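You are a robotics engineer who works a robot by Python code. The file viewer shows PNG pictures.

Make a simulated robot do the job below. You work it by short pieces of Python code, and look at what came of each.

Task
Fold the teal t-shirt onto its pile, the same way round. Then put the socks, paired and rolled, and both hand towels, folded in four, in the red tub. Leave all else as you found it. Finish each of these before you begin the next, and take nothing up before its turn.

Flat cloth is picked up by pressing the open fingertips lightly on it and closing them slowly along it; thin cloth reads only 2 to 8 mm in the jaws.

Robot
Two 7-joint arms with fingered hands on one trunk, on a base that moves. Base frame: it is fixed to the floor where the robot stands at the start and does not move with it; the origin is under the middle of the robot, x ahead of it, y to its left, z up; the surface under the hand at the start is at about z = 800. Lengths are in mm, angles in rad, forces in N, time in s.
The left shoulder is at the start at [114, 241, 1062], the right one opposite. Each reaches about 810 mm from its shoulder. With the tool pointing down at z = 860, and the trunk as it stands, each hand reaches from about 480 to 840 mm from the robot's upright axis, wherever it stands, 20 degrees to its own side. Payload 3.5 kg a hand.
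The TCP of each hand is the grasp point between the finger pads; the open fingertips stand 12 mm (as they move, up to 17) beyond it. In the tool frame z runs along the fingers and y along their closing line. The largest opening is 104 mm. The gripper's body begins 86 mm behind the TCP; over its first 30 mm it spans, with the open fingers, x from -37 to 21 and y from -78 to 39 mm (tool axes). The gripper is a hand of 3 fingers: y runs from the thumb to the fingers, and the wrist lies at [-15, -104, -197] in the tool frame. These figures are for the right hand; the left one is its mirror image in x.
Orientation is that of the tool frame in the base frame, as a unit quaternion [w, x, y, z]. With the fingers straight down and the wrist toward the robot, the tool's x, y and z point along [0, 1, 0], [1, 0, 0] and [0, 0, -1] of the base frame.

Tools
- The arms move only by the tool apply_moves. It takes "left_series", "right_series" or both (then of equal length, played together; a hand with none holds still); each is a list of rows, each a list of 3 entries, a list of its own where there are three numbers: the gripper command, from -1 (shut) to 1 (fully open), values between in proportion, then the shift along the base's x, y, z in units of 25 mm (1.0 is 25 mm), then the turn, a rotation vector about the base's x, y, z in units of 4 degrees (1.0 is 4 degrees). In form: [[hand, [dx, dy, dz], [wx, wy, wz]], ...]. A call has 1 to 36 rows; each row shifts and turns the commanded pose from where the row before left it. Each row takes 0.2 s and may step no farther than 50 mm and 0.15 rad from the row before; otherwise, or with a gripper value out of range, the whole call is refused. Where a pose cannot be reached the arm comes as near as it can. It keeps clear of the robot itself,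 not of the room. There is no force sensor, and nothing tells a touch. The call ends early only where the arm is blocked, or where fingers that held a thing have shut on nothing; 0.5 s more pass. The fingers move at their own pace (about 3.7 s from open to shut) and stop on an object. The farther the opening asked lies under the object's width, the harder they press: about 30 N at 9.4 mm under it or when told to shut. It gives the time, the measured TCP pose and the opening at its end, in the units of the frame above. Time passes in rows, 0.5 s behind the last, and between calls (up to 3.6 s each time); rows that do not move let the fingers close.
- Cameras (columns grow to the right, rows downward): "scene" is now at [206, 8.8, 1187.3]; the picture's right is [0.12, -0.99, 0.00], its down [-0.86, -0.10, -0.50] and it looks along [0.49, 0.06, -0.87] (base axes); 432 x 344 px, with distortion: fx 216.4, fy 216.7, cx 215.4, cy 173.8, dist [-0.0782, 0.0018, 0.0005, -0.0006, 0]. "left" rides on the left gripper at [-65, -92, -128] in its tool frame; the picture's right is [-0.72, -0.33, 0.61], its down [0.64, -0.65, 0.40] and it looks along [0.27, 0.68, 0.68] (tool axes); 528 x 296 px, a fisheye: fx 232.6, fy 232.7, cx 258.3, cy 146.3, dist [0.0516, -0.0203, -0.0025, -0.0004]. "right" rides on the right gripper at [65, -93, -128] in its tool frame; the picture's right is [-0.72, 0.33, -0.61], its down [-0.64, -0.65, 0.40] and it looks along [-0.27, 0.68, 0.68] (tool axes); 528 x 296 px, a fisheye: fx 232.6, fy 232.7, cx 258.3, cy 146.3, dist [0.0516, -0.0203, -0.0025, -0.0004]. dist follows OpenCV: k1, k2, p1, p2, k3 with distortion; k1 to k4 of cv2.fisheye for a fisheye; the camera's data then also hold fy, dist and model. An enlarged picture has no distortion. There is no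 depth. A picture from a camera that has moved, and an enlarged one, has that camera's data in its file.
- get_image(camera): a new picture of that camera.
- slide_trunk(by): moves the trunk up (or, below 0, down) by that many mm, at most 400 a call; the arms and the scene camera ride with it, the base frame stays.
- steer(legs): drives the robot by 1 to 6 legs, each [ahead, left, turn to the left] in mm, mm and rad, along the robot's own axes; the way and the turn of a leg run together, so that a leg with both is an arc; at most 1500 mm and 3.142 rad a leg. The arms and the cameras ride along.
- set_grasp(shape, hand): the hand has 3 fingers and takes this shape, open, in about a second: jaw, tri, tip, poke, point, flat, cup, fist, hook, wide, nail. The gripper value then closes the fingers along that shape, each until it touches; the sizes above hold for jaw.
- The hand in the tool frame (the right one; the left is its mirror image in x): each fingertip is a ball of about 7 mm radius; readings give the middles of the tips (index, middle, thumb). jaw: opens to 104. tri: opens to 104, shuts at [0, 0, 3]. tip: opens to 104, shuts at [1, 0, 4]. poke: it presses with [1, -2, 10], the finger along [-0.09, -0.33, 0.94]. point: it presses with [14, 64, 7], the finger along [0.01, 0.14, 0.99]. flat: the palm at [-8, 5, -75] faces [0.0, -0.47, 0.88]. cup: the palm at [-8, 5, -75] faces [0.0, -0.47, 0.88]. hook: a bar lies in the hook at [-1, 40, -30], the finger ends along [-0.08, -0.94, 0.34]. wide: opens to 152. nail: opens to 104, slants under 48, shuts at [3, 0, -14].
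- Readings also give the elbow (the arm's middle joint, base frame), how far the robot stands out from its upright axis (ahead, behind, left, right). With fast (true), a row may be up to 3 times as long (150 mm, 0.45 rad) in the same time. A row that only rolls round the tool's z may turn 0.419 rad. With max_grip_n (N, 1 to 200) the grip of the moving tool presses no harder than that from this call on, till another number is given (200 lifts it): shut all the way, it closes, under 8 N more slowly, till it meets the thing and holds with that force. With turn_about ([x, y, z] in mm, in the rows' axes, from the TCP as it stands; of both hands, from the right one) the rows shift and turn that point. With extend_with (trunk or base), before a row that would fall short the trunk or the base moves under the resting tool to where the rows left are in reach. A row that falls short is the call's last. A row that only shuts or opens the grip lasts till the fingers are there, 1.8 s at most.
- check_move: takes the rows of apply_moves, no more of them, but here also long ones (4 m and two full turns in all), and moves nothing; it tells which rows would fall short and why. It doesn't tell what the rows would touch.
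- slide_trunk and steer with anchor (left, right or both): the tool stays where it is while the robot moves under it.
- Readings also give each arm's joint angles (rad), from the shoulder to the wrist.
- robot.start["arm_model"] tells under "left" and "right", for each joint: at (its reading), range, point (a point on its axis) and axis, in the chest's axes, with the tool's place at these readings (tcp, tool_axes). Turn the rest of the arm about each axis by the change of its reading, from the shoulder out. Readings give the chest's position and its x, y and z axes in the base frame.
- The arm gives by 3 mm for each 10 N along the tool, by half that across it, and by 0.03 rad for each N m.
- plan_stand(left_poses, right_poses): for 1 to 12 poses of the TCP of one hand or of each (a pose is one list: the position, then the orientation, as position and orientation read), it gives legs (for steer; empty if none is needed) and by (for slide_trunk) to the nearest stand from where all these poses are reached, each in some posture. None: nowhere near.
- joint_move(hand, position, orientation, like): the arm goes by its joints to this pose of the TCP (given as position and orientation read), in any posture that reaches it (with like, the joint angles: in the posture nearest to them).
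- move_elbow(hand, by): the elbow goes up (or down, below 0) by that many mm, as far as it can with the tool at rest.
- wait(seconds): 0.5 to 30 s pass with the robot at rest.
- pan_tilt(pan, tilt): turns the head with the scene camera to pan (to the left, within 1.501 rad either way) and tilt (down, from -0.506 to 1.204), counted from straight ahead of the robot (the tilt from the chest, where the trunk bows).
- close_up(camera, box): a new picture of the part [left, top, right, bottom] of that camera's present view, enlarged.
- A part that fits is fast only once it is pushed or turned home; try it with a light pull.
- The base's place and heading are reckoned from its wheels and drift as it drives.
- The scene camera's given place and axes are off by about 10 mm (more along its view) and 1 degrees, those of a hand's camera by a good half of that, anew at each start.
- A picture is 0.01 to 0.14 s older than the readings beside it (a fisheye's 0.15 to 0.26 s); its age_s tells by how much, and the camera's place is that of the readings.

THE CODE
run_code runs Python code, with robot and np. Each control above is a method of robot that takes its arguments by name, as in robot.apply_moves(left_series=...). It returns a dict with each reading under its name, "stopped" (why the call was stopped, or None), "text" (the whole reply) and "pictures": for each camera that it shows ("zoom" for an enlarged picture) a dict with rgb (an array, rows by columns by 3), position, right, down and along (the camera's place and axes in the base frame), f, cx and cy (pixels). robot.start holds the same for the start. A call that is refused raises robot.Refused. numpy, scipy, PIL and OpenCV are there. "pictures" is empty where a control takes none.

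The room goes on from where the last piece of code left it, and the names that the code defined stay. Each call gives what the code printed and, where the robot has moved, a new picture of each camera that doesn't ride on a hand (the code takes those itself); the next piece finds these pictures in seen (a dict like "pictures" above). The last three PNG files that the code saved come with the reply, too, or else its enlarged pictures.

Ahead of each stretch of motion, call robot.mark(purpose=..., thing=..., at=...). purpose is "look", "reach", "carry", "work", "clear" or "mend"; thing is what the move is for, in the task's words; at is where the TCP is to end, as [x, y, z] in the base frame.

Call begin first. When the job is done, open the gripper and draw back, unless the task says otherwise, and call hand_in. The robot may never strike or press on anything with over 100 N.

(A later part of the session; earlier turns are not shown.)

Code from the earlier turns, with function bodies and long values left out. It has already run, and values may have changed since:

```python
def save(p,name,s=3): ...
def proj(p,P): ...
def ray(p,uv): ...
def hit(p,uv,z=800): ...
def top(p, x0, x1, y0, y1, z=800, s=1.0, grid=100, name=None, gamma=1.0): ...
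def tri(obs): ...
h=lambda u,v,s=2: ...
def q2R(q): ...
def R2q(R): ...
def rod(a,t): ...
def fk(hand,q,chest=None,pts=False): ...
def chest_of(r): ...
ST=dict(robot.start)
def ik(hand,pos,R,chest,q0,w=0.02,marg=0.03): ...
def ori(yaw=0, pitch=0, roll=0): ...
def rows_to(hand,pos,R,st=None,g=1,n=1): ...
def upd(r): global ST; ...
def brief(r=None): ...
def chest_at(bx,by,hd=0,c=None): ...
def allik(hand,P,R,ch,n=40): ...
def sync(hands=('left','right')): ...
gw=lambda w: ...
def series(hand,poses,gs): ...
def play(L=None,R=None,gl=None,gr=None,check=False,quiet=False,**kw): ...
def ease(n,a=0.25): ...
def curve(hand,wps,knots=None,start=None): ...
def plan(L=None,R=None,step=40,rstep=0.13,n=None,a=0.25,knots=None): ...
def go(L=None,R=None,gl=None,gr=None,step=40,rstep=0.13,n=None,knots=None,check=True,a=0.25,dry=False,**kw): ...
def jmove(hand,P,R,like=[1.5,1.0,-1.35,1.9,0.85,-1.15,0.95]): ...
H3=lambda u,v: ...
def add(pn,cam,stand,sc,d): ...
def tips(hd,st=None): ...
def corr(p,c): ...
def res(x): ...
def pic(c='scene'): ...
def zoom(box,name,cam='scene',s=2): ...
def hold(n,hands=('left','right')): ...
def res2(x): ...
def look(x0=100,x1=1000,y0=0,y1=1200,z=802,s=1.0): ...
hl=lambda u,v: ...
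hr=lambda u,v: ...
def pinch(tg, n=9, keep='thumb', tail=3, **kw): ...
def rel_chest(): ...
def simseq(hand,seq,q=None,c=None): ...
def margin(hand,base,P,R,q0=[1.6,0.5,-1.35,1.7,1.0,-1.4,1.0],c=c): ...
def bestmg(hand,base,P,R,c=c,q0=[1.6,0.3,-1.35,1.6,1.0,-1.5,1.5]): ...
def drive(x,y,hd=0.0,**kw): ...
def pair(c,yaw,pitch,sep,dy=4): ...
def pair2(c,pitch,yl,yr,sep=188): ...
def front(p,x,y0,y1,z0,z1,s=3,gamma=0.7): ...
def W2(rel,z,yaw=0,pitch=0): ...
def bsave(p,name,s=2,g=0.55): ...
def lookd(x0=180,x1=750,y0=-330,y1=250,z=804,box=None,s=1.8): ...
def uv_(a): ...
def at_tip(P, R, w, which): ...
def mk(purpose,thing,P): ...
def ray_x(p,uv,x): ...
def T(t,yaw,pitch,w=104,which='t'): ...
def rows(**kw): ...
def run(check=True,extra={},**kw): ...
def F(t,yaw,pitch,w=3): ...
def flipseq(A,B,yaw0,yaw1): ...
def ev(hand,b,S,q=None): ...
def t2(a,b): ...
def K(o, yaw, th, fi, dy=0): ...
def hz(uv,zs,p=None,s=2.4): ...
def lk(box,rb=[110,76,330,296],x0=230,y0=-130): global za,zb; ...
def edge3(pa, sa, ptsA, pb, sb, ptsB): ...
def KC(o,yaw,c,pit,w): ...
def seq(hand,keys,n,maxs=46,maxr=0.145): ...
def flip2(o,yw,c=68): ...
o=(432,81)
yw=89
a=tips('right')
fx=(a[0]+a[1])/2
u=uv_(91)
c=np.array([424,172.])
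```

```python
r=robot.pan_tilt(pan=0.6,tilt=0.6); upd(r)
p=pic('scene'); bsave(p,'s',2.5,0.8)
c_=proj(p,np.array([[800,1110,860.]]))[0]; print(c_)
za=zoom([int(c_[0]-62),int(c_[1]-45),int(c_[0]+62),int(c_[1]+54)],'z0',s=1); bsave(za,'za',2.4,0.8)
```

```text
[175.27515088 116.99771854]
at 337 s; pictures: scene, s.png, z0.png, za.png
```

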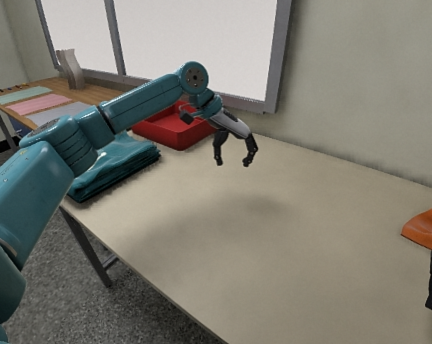

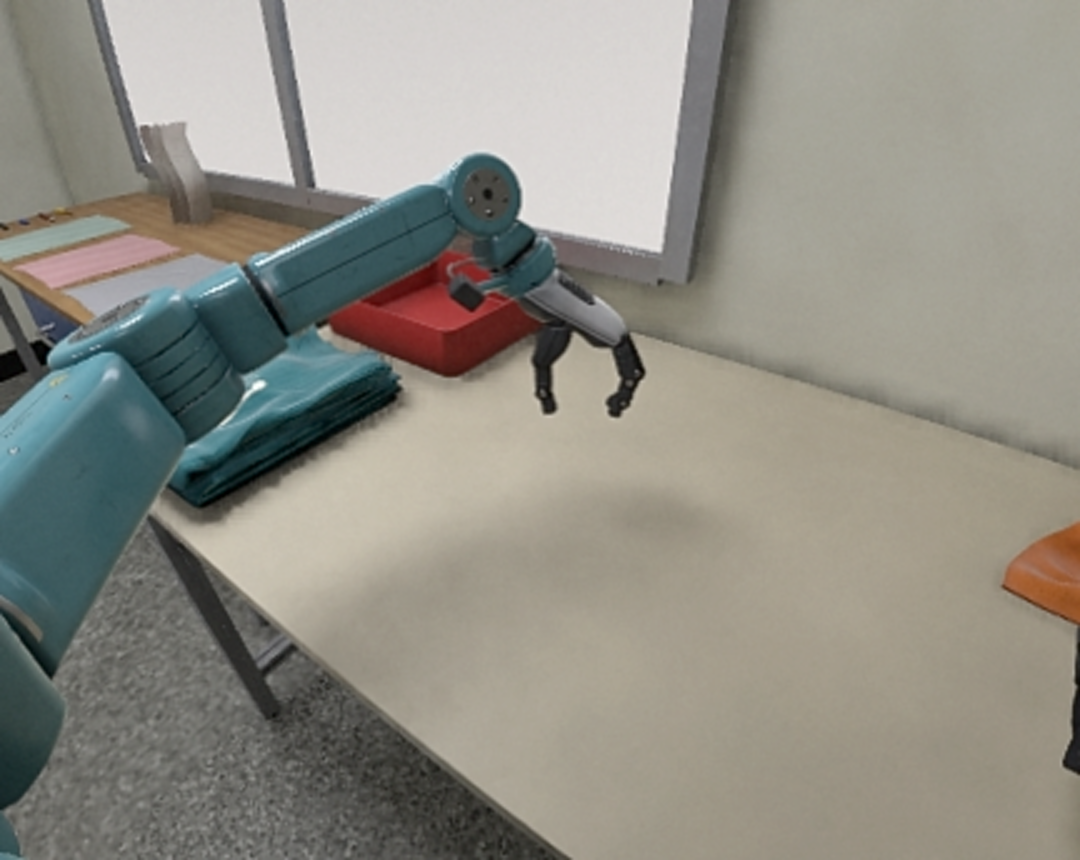

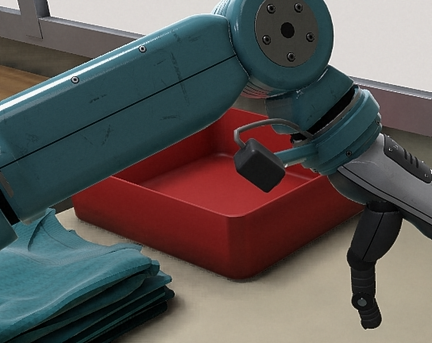

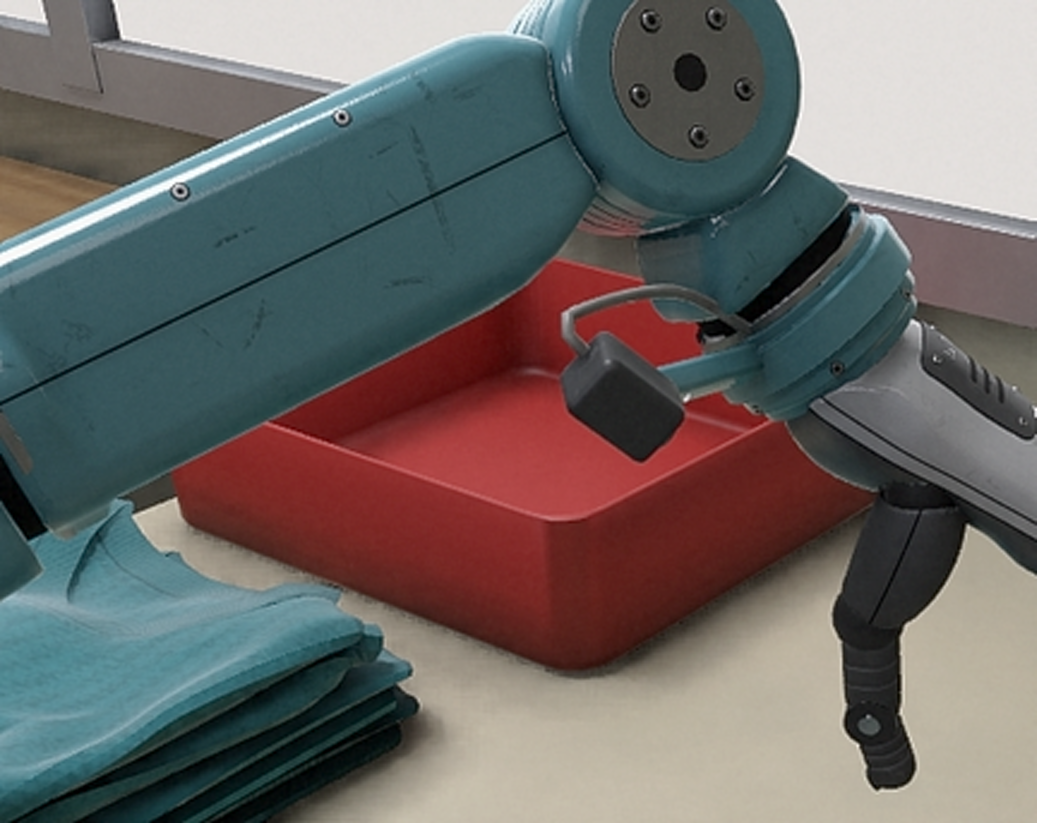

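```python
for uv in [(575,672),(190,525),(400,612),(700,608),(860,515)]: hz(uv,(800,))
hz((525,372),(803,)); hz((335,443),(803,)); hz((740,425),(803,))
for uv in [(565,520),(270,422),(770,420),(560,258)]: hz(uv,(885,895,905))
for yaw in (90,45,10):
  for b in [(0,850,0.9),(0,800,0.6),(20,950,0.5),(0,1000,0.3),(0,1050,0),(40,1050,0.3)]:
    S=[(np.array([780,1020,960.]),ori(yaw,0,0)),(np.array([780,1020,825.]),ori(yaw,0,0)),(np.array([780,1030,830.]),ori(yaw,-15,0))]
    es,ms=ev('right',b,S); print(yaw,b,np.round(es).astype(int).tolist(),ms)
```

```text
(575, 672) [[654.0, 951.0, 800.0]]
(190, 525) [[650.0, 1242.0, 800.0]]
(400, 612) [[647.0, 1067.0, 800.0]]
(700, 608) [[743.0, 943.0, 800.0]]
(860, 515) [[887.0, 940.0, 800.0]]
(525, 372) [[935.0, 1250.0, 803.0]]
(335, 443) [[775.0, 1260.0, 803.0]]
(740, 425) [[947.0, 1075.0, 803.0]]
(565, 520) [[650.0, 944.0, 885.0], [635.0, 929.0, 895.0], [619.0, 914.0, 905.0]]
(270, 422) [[648.0, 1147.0, 885.0], [633.0, 1126.0, 895.0], [617.0, 1105.0, 905.0]]
(770, 420) [[803.0, 940.0, 885.0], [783.0, 925.0, 895.0], [763.0, 910.0, 905.0]]
(560, 258) [[941.0, 1214.0, 885.0], [917.0, 1191.0, 895.0], [893.0, 1168.0, 905.0]]
90 (0, 850, 0.9) [0, 0, 0] [0.52, 0.8, 0.64]
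90 (0, 800, 0.6) [26, 22, 40] [0.17, 0.16, 0.16]
90 (20, 950, 0.5) [0, 0, 3] [0.41, 0.55, 0.17]
90 (0, 1000, 0.3) [31, 27, 36] [0.17, 0.16, 0.16]
90 (0, 1050, 0) [72, 69, 77] [0.16, 0.16, 0.16]
90 (40, 1050, 0.3) [1, 0, 3] [0.23, 0.43, 0.17]
45 (0, 850, 0.9) [0, 0, 0] [0.71, 1.07, 0.75]
45 (0, 800, 0.6) [0, 0, 20] [0.69, 0.77, 0.16]
45 (20, 950, 0.5) [0, 0, 0] [0.76, 1.03, 0.75]
45 (0, 1000, 0.3) [0, 0, 12] [0.74, 0.81, 0.17]
45 (0, 1050, 0) [26, 23, 53] [0.17, 0.16, 0.16]
45 (40, 1050, 0.3) [0, 0, 0] [0.77, 1.03, 0.76]
10 (0, 850, 0.9) [0, 0, 0] [0.44, 0.73, 0.59]
10 (0, 800, 0.6) [0, 0, 16] [0.67, 0.79, 0.17]
10 (20, 950, 0.5) [0, 0, 0] [0.52, 0.74, 0.62]
10 (0, 1000, 0.3) [0, 0, 3] [0.7, 0.84, 0.18]
10 (0, 1050, 0) [11, 7, 44] [0.17, 0.16, 0.16]
10 (40, 1050, 0.3) [0, 0, 0] [0.56, 0.79, 0.63]
at 337 s; pictures: none, as the robot has not moved
```

```python
mk('carry','sock roll',[735,1005,828])
go(L=[(np.array([440,640,1000.]),ori(-30,0,0))],R=[(np.array([455,150,975.]),ori(55,0,0))],n=6)
drive(0,865,0.8); sync()
r=robot.pan_tilt(pan=-0.55,tilt=0.7); upd(r); brief()
p=pic('scene'); bsave(p,'s',2.5,0.8)
top(p,550,1000,850,1300,886,2.2,50,'t',0.8)
```

```text
CHECK: every row is in reach
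   left err [ 0.4  0.5 -0.6] w 50.5 tips [[-5.1, 32.9, 4.3], [11.4, 32.9, 4.5], [0.2, -34.2, 3.2]]
   right err [ 0.4 -0.3  0. ] w 21.0 tips [[5.9, 17.9, 4.7], [-10.9, 19.2, 3.6], [-1.5, -18.1, 2.8]]
base [13.7, 860.4, 0.745] None L [227.1, 1447.5, 999.6] 50.5 R [571.2, 1098.1, 974.8] 20.8
t 343.7 stopped None base [13.7, 860.8, 0.745] chest [85.4, 930.0, 1066.2] trunk [-160.0, 594.0]
  left [227.1, 1447.6, 999.8] [0.001, 0.625, 0.781, 0.001] w 50.5 q [1.902, 1.14, -1.187, 1.859, 1.587, -1.351, 0.222] elb [-132.0, 1414.0, 1081.0]
  right [571.2, 1098.3, 974.9] [-0.002, -0.07, 0.998, 0.002] w 20.8 q [1.827, 0.925, -1.185, 1.71, 1.728, -1.304, -0.164] elb [564.0, 739.0, 1069.0]
at 344 s; pictures: scene, s.png, t.png
```

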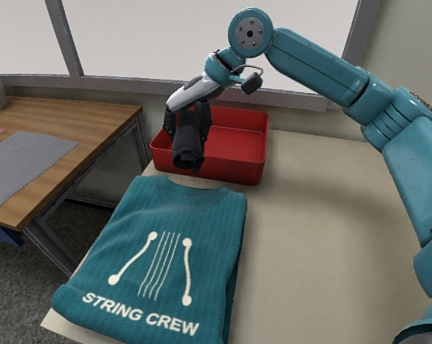

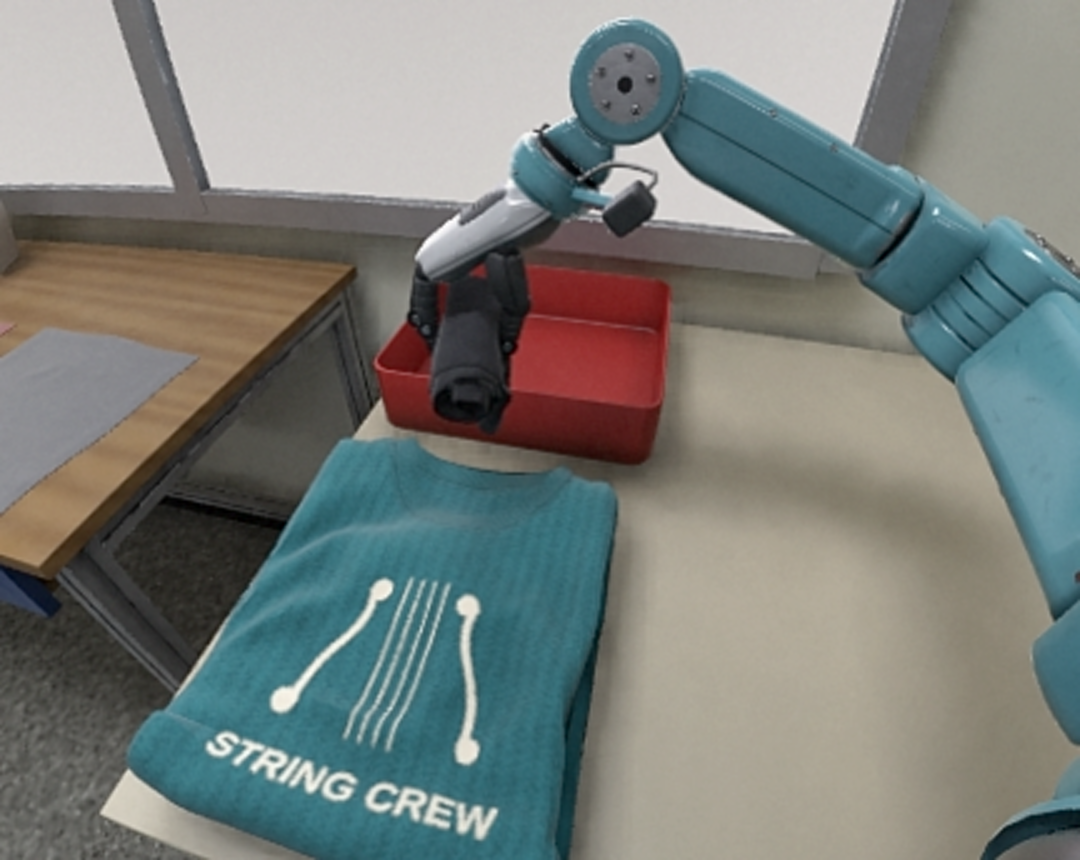

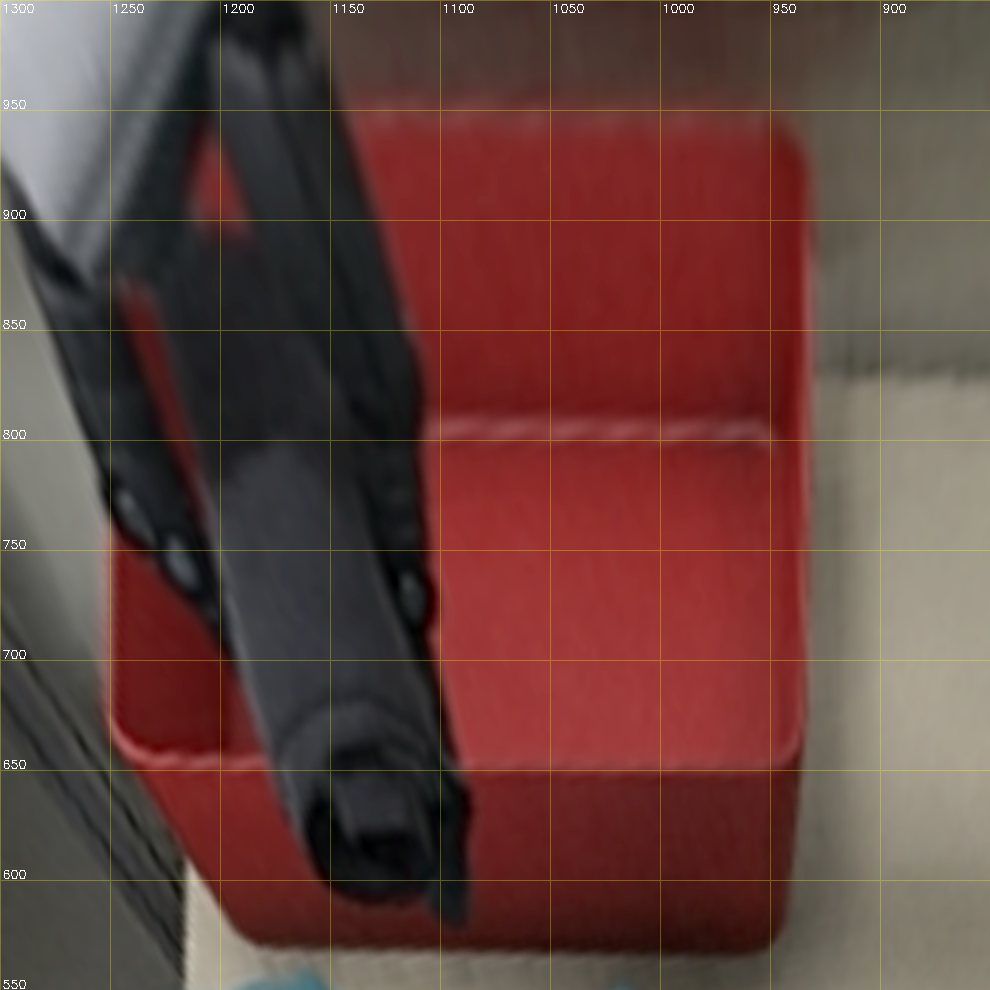

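```python
r=run(right=seq('right',[([690,1062,965],92,0,30,'c'),([748,1042,915],90,0,30,'c'),([750,1040,880],90,0,30,'c')],[4,3,2]))
za=zoom([185,100,285,180],'z0',s=1); bsave(za,'za',2.4,0.55)
zb=zoom([110,76,330,296],'z1',cam='right',s=1); bsave(zb,'zb',2.0,0.5); print(tips('right'))
```

```text
right err [-0.1 -0.3  0.3] w 20.8 [[5.9, 17.9, 4.7], [-10.9, 19.2, 3.6], [0.3, -18.6, 3.1]] None
[[ 744.02651384 1057.63040662  875.6834343 ]
 [ 760.83124741 1058.89245885  876.75495367]
 [ 749.55653946 1021.11319092  877.12626984]]
at 346 s; pictures: scene, za.png, z1.png, zb.png
```

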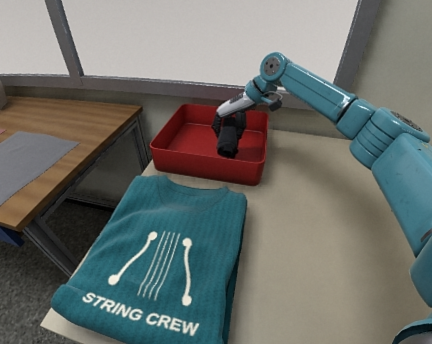

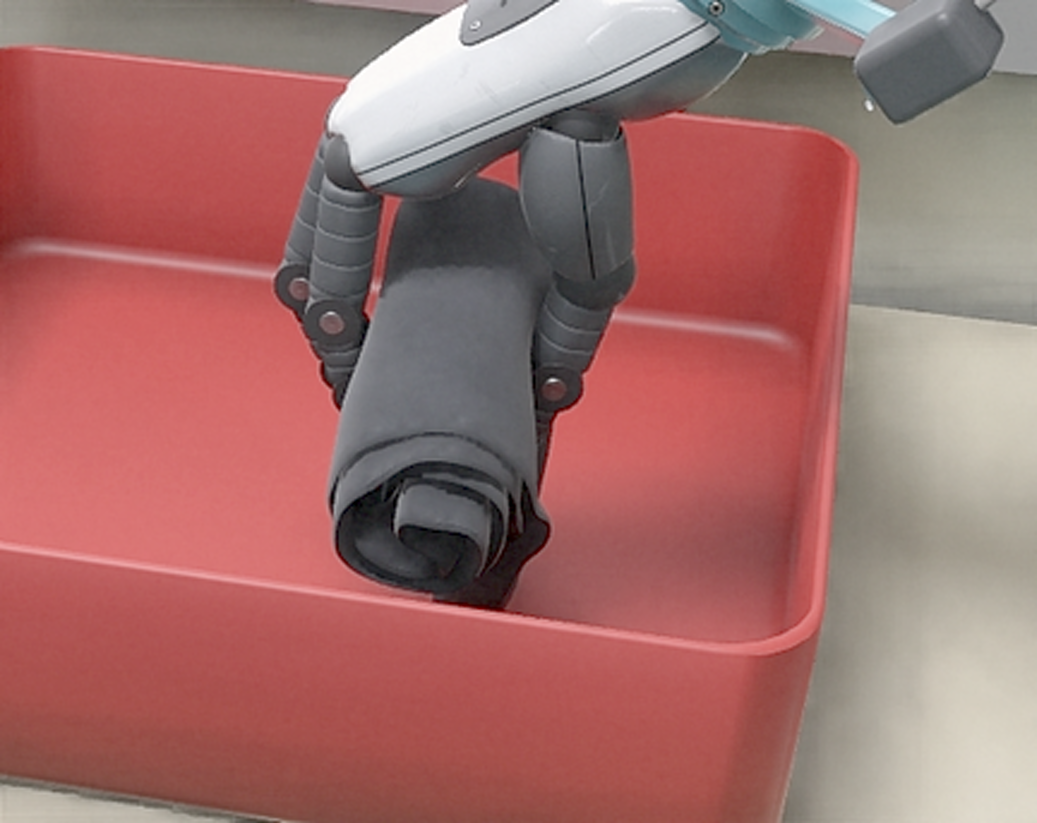

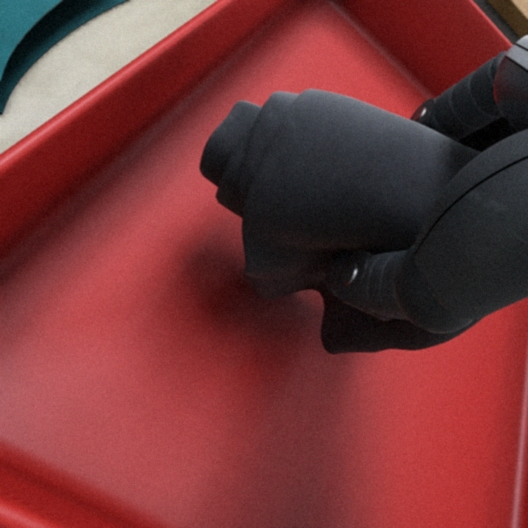

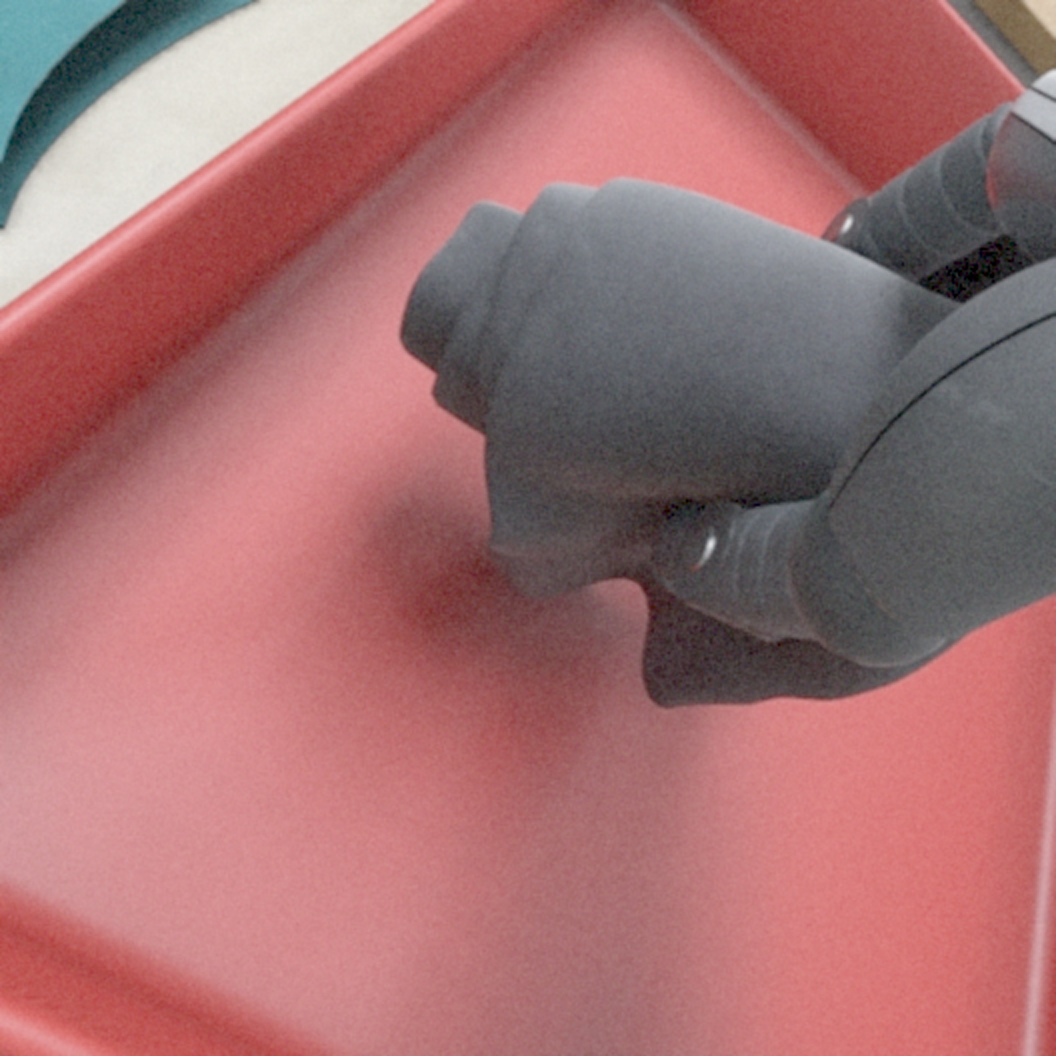

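```python
mk('carry','sock roll',[750,998,825])
r=run(right=seq('right',[([750,1037,858],90,0,30,'c'),([750,1019,838],90,-3,30,'c'),([750,997,825],90,-8,30,'c')],[2,2,3]))
mk('clear','sock roll',[720,1000,960])
r=run(right=seq('right',[([750,1004,826],90,-7,72,'c'),([750,1004,828],90,-7,76,'c'),([750,1004,880],90,-5,76,'c'),([715,985,965],80,0,76,'c')],[8,1,3,3]))
za=zoom([185,100,285,180],'z0',s=1); bsave(za,'za',2.4,0.55)
zb=zoom([110,76,330,296],'z1',cam='right',s=1); bsave(zb,'zb',2.0,0.5); print(tips('right'))
```

```text
right err [-0.4 -0.4  1.1] w 20.8 [[5.9, 17.9, 4.7], [-10.9, 18.9, 3.9], [0.3, -18.6, 3.1]] None
   right err [-0.1 -0.2  0.3] w 77.0 [[5.7, 44.1, 3.8], [-11.1, 45.7, 4.0], [-0.7, -47.4, 3.6]] None
[[ 717.21331079 1029.21357426  961.58206847]
 [ 734.02868893 1027.77637376  961.44973268]
 [ 707.10699005  938.04827276  961.59122716]]
at 352 s; pictures: scene, za.png, z1.png, zb.png
```

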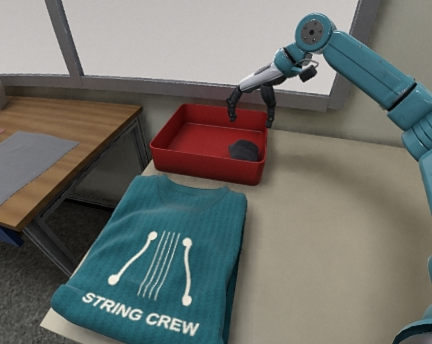

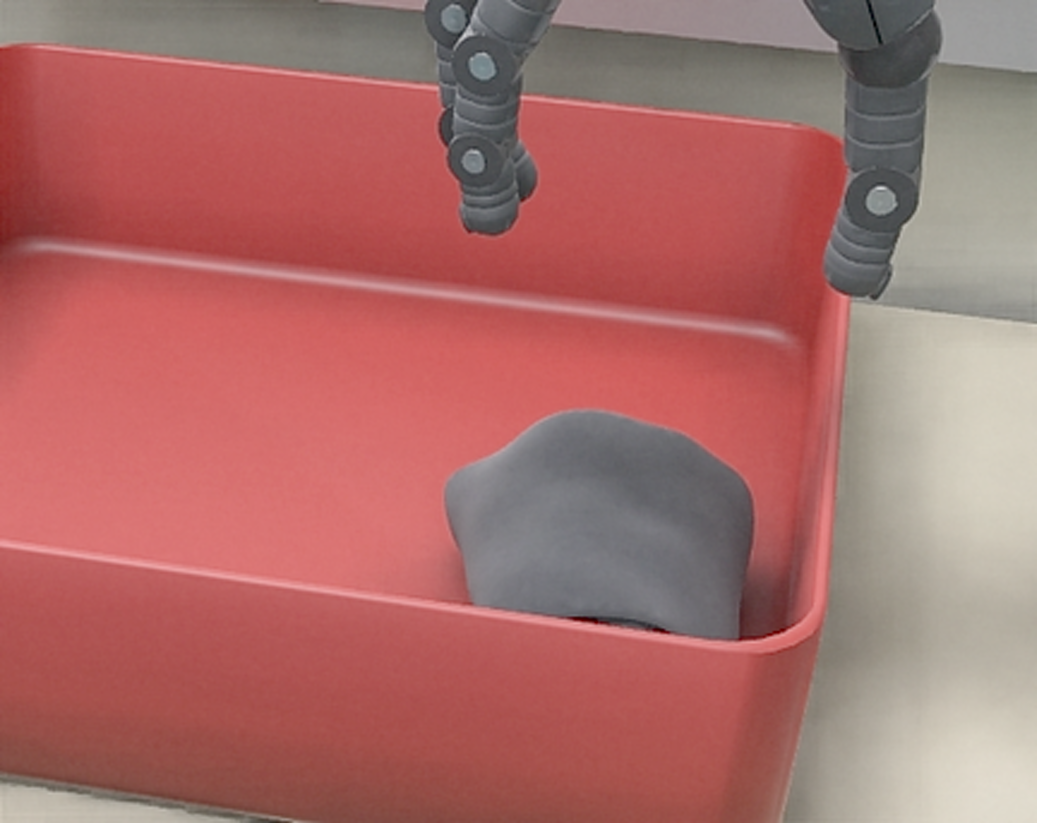

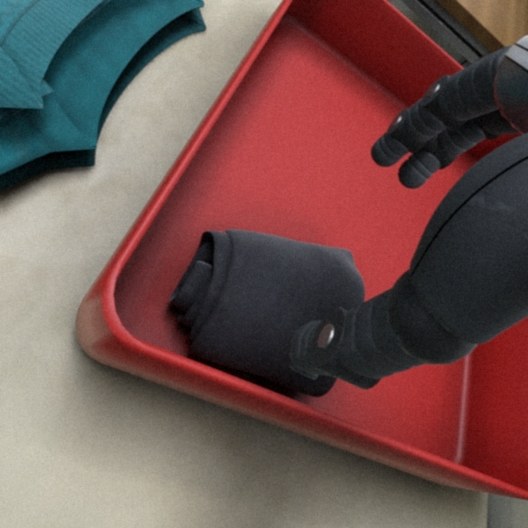

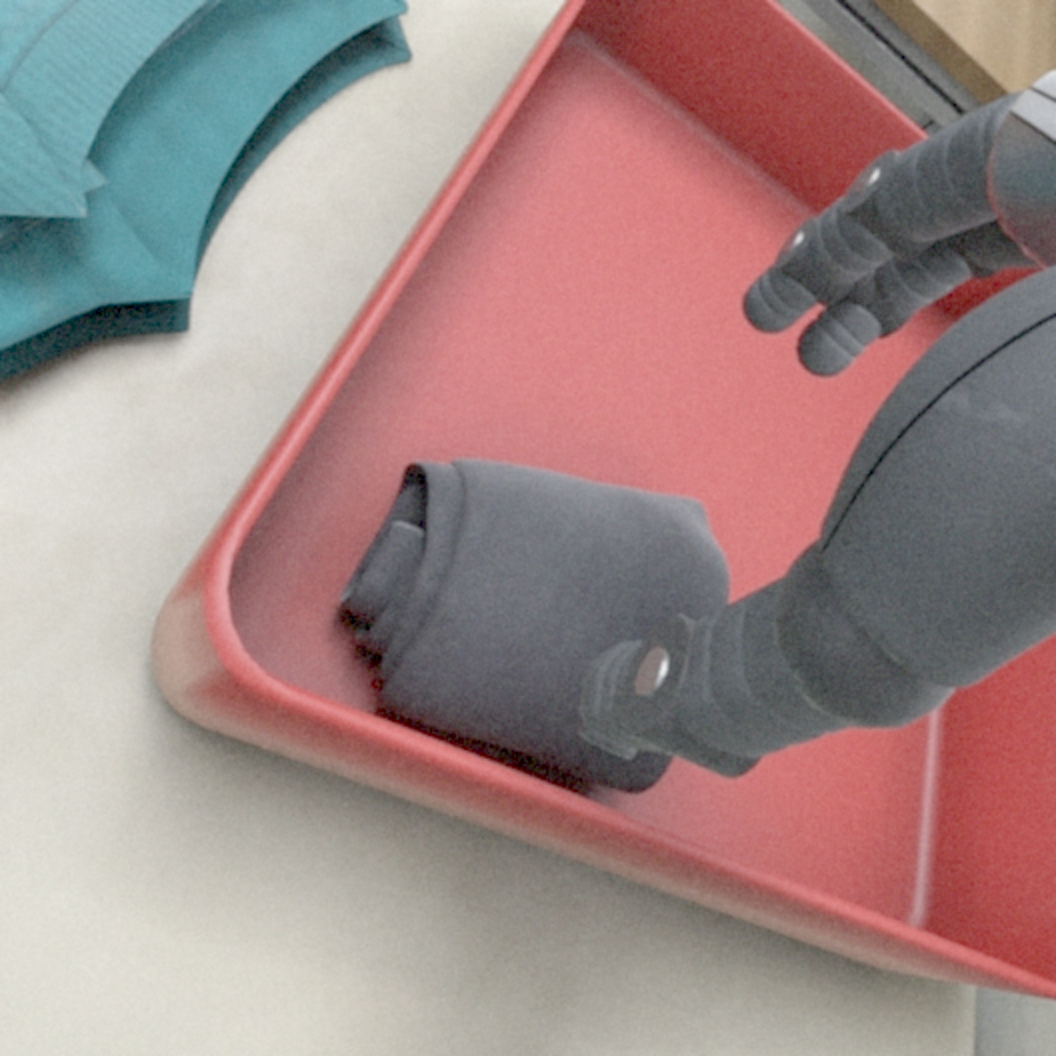

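```python
mk('reach','orange hand towel',[665,200,900])
drive(-10,130,0.0); sync()
r=robot.pan_tilt(pan=-0.15,tilt=0.62); upd(r); brief()
p=pic('scene'); bsave(p,'s',2.5,0.9)
c_=proj(p,np.array([[760,75,820.]]))[0]; print(c_)
za=zoom([int(c_[0]-52),int(c_[1]-42),int(c_[0]+52),int(c_[1]+41)],'z0',s=1); bsave(za,'za',2.4,0.9)
zb=pic('right'); bsave(zb,'zb',2,0.8)
```

```text
base [60.7, 701.3, 0.58] stopped in leg 1: the robot was blocked (the scanner: something stands in the base's way); the commanded pose is now the measured one L [363.6, 1241.4, 999.8] 50.5 R [770.7, 706.4, 965.6] 77.0
t 359.4 stopped None base [60.7, 701.3, 0.58] chest [141.0, 753.5, 1065.2] trunk [-159.0, 595.0]
  left [363.6, 1241.4, 999.8] [0.001, 0.685, 0.728, 0.001] w 50.5 q [1.904, 1.14, -1.185, 1.859, 1.588, -1.354, 0.222] elb [4.0, 1266.0, 1080.0]
  right [770.8, 706.4, 965.6] [0.001, 0.168, 0.986, 0.0] w 77.0 q [1.798, 1.152, -1.159, 1.445, 1.728, -1.33, -0.356] elb [558.0, 424.0, 1065.0]
[-10000. -10000.]
Traceback (most recent call last):
  File "code121", line 6, in <module>
    za=zoom([int(c_[0]-52),int(c_[1]-42),int(c_[0]+52),int(c_[1]+41)],'z0',s=1); bsave(za,'za',2.4,0.9)
  File "code14", line 49, in zoom
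    p=corr(robot.close_up(camera=cam,box=[int(b) for b in box])['pictures']['zoom'],CAL[cam]);PICS[name]=p
           ~~~~~~~~~~~~~~^^^^^^^^^^^^^^^^^^^^^^^^^^^^^^^^^^^^^^
Refused: -10052 is not a number from 0 to 432
at 359 s; pictures: scene, s.png
```

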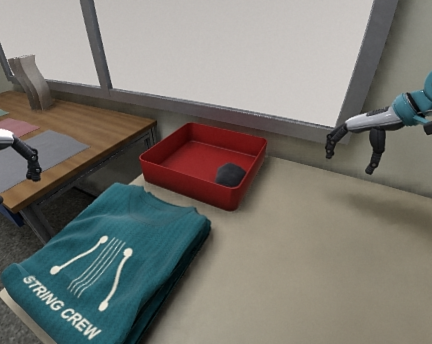

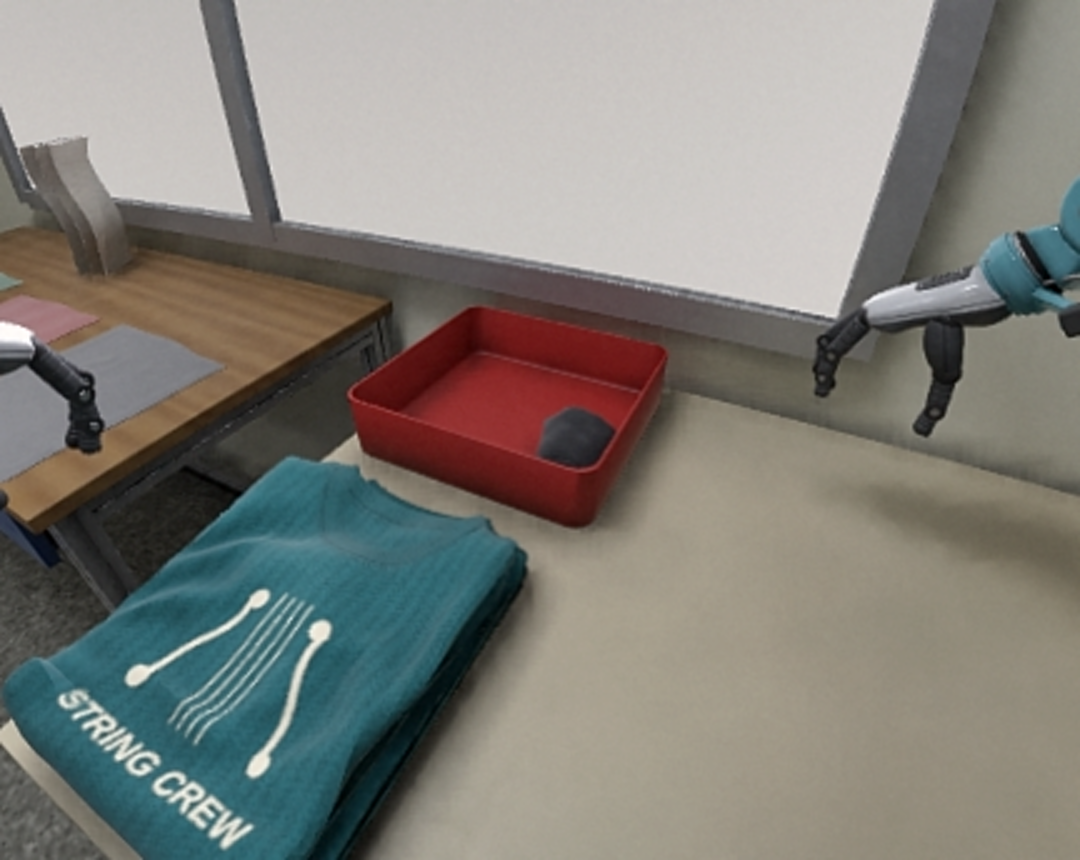

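```python
print({k:ST[k] for k in ST if 'base' in k})
def drive2(pts,**kw):
    b=np.array([ST[k] for k in ST if k.startswith('base')][0],float) if False else None
    x,y,h=BASE()
    legs=[]
    for X,Y,H in pts:
        th=H-h; d=np.array([X-x,Y-y]); a=h+th/2
        v=np.array([np.cos(a)*d[0]+np.sin(a)*d[1],-np.sin(a)*d[0]+np.cos(a)*d[1]])/np.sinc(th/2/np.pi)
        legs.append([float(v[0]),float(v[1]),float(th)]); x,y,h=X,Y,H
    r=robot.steer(legs=legs,**kw); upd(r); sync(); print('base',BASE(),r['stopped'])
    return r
```

```text
{}
at 359 s; pictures: none, as the robot has not moved
```

```python
print([k for k in ST]); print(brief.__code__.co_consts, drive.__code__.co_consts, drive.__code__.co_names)
```

```text
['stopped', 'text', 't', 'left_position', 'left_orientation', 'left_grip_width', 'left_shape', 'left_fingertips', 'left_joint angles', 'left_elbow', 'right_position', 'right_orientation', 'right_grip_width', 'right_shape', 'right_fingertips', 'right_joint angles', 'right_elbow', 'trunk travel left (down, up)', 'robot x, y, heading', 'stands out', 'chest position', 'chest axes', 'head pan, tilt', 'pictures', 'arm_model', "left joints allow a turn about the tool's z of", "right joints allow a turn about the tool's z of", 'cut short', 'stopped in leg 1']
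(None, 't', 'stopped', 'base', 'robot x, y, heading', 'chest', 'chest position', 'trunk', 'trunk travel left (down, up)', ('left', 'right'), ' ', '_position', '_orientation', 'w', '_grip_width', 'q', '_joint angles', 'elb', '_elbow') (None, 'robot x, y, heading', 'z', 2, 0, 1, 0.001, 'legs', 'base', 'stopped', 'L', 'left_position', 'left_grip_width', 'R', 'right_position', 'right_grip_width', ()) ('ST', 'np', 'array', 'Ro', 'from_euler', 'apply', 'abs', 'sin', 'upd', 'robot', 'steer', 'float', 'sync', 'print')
at 359 s; pictures: none, as the robot has not moved
```

```python
def BASE(): return [float(v) for v in ST['robot x, y, heading']]
print(ST['stands out'])
mk('reach','orange hand towel',[665,200,900])
drive2([(-15,570,0.0),(-15,130,0.0)])
brief()
def zat(P,half,name,g=0.9,cam='scene',s=2.4):
    p=pic(cam); c_=proj(p,np.array([P],float))[0]; H,W=p['rgb'].shape[:2]
    hy=half*0.8 if cam=='scene' else half
    x0=int(np.clip(c_[0]-half,0,W-2*half)); y0=int(np.clip(c_[1]-hy,0,H-2*hy))
    z=zoom([x0,y0,x0+int(2*half),y0+int(2*hy)],'z0',cam=cam,s=1); bsave(z,name,s,g); return z
p=pic('scene'); bsave(p,'s',2.5,0.9)
za=zat([760,75,820],52,'za')
zb=pic('right'); bsave(zb,'zb',2,0.8)
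```

```text
[660.0, 240.0, 570.0, 570.0]
base [-1.7, 117.2, 0.03] None
t 363.9 stopped None base [-1.7, 117.2, 0.03] chest [96.0, 120.3, 1065.2] trunk [-159.0, 595.0]
  left [542.4, 417.6, 999.9] [0.001, 0.859, 0.513, 0.0] w 50.5 q [1.904, 1.14, -1.185, 1.859, 1.588, -1.354, 0.222] elb [250.0, 628.0, 1080.0]
  right [606.4, -251.6, 965.5] [0.001, 0.432, 0.902, 0.0] w 77.0 q [1.798, 1.152, -1.159, 1.445, 1.728, -1.33, -0.356] elb [277.0, -380.0, 1065.0]
at 364 s; pictures: scene, z0.png, za.png, zb.png
```

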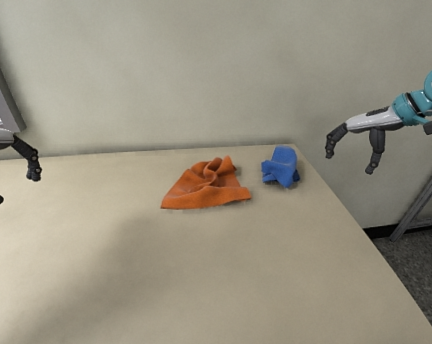

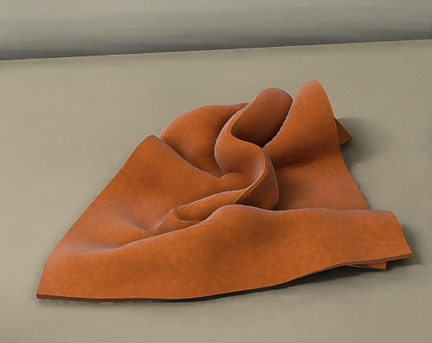

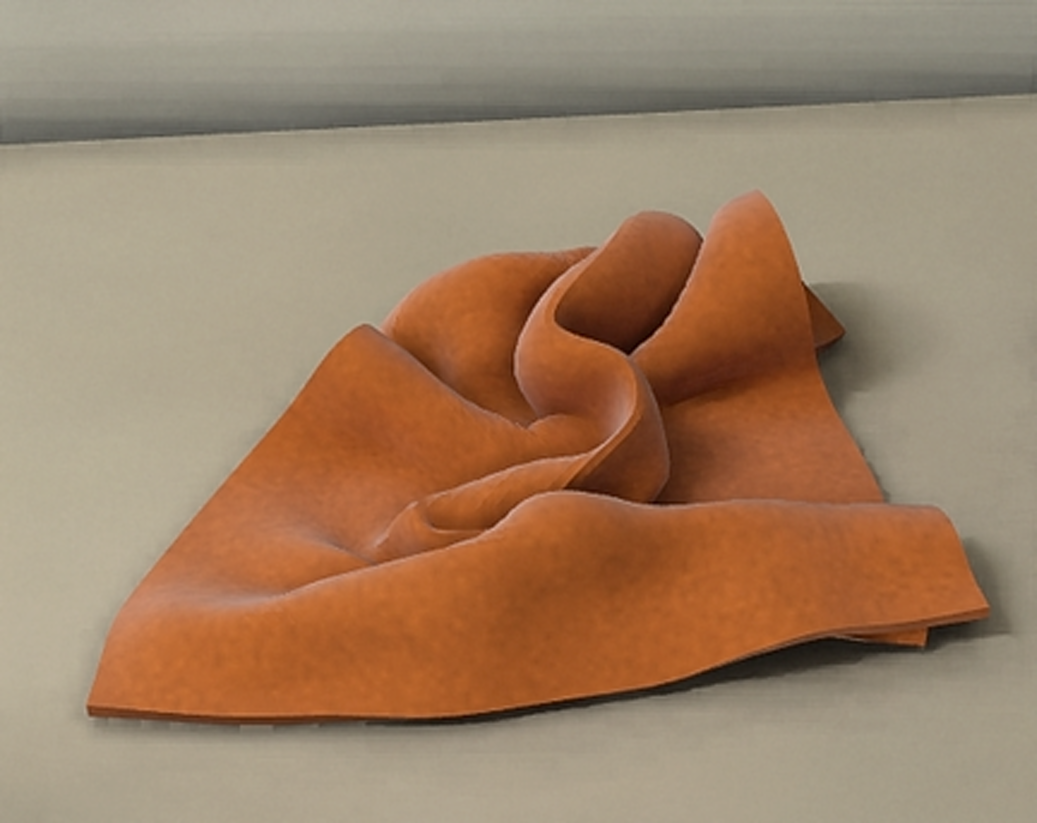

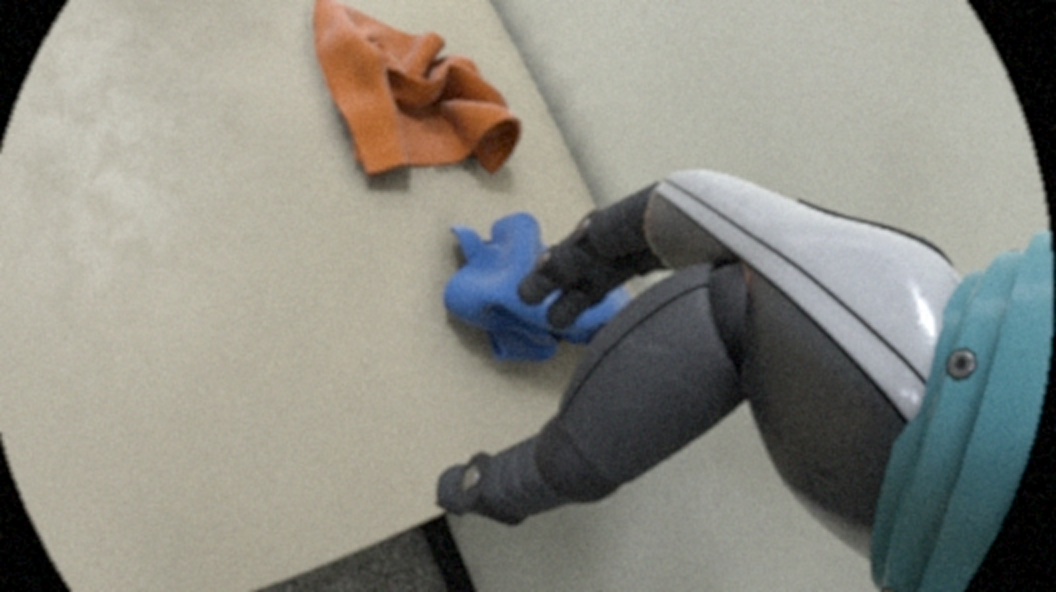

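```python
zb=zoom([140,0,280,100],'z0',cam='right',s=1); bsave(zb,'zb',2,0.8)
zl=zat([760,75,820],70,'zl',cam='left',s=2)
zc=zat([790,-170,830],34,'zc')
```

```text
at 364 s; pictures: zl.png, z0.png, zc.png
```

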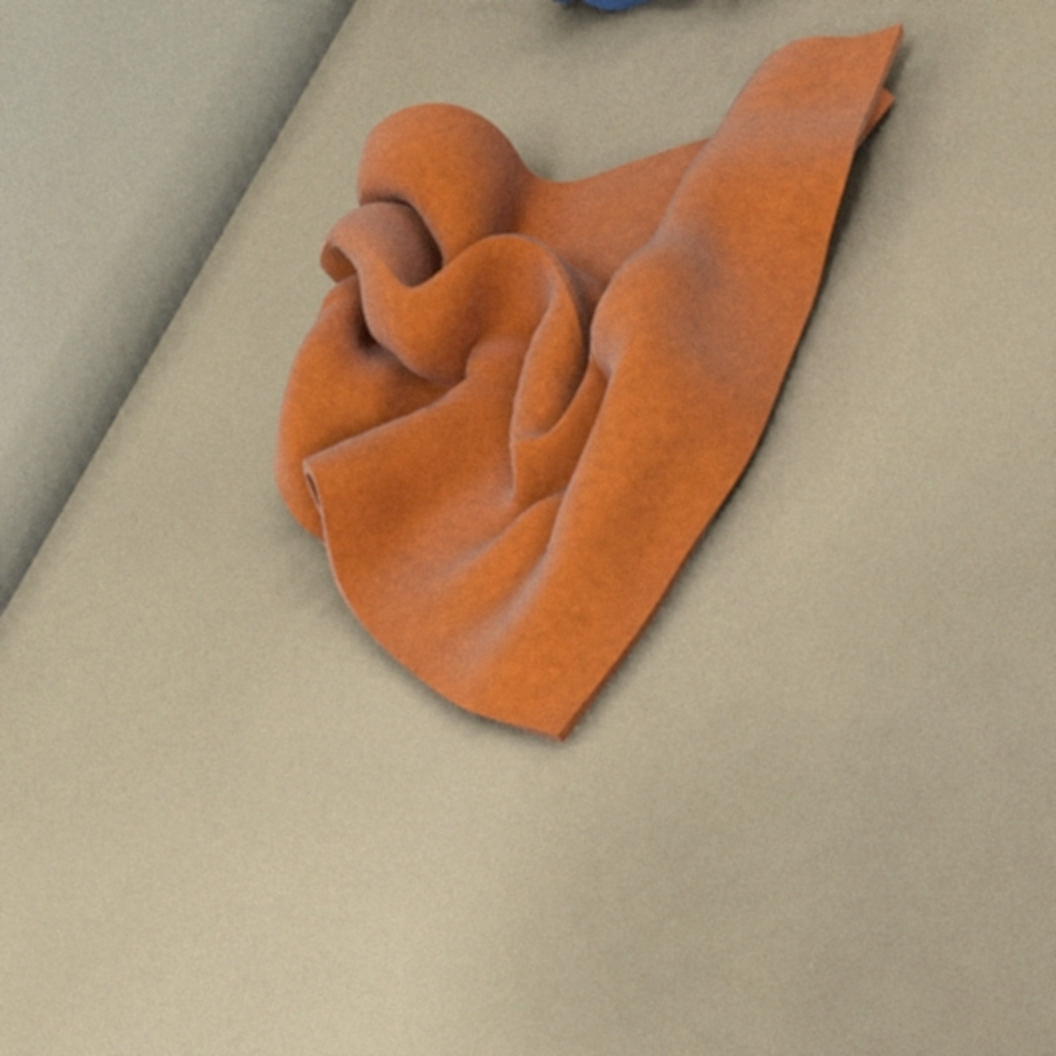

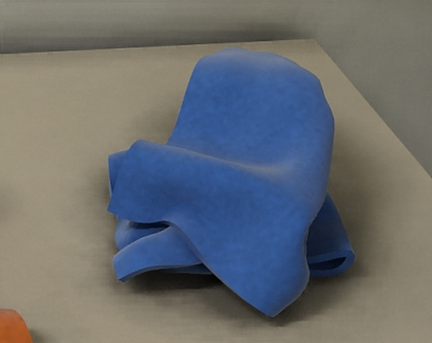

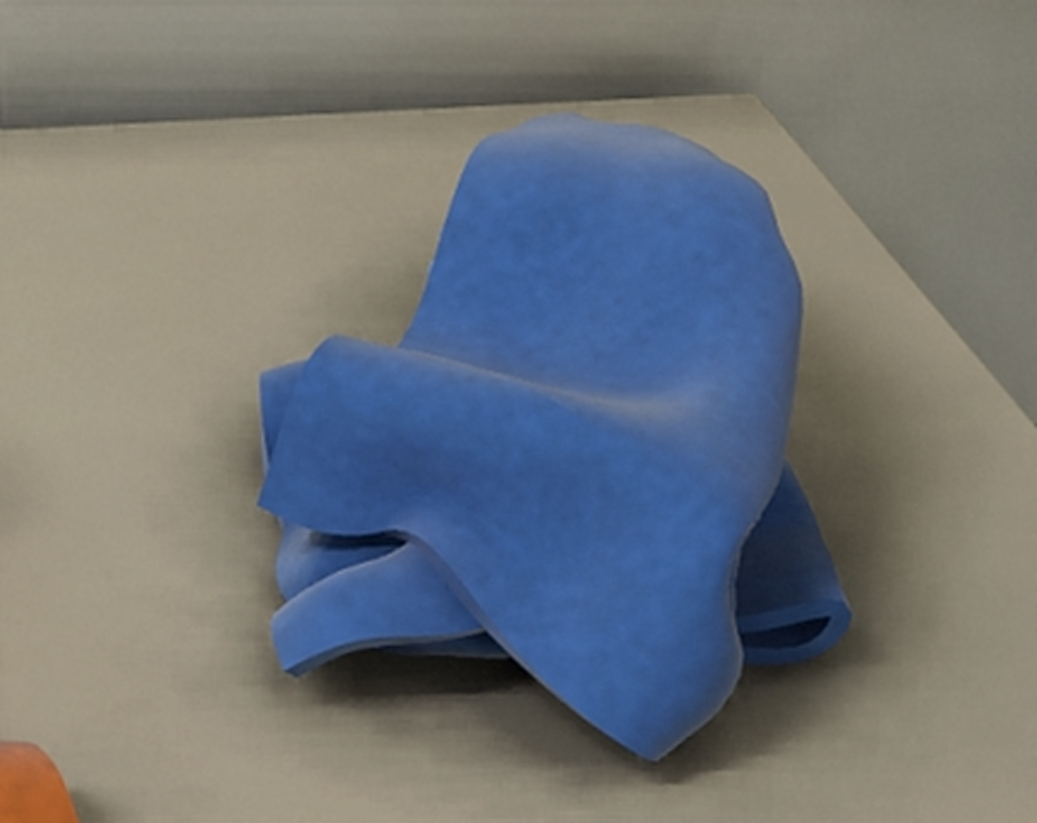

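```python
bsave(zb,'zb',2,0.8)
zb2=zoom([165,55,225,100],'z0',cam='right',s=1); bsave(zb2,'zb2',2,0.7)
zd=zat([690,-35,810],20,'zd',g=0.7)
```

```text
at 364 s; pictures: zb2.png, z0.png, zd.png
```

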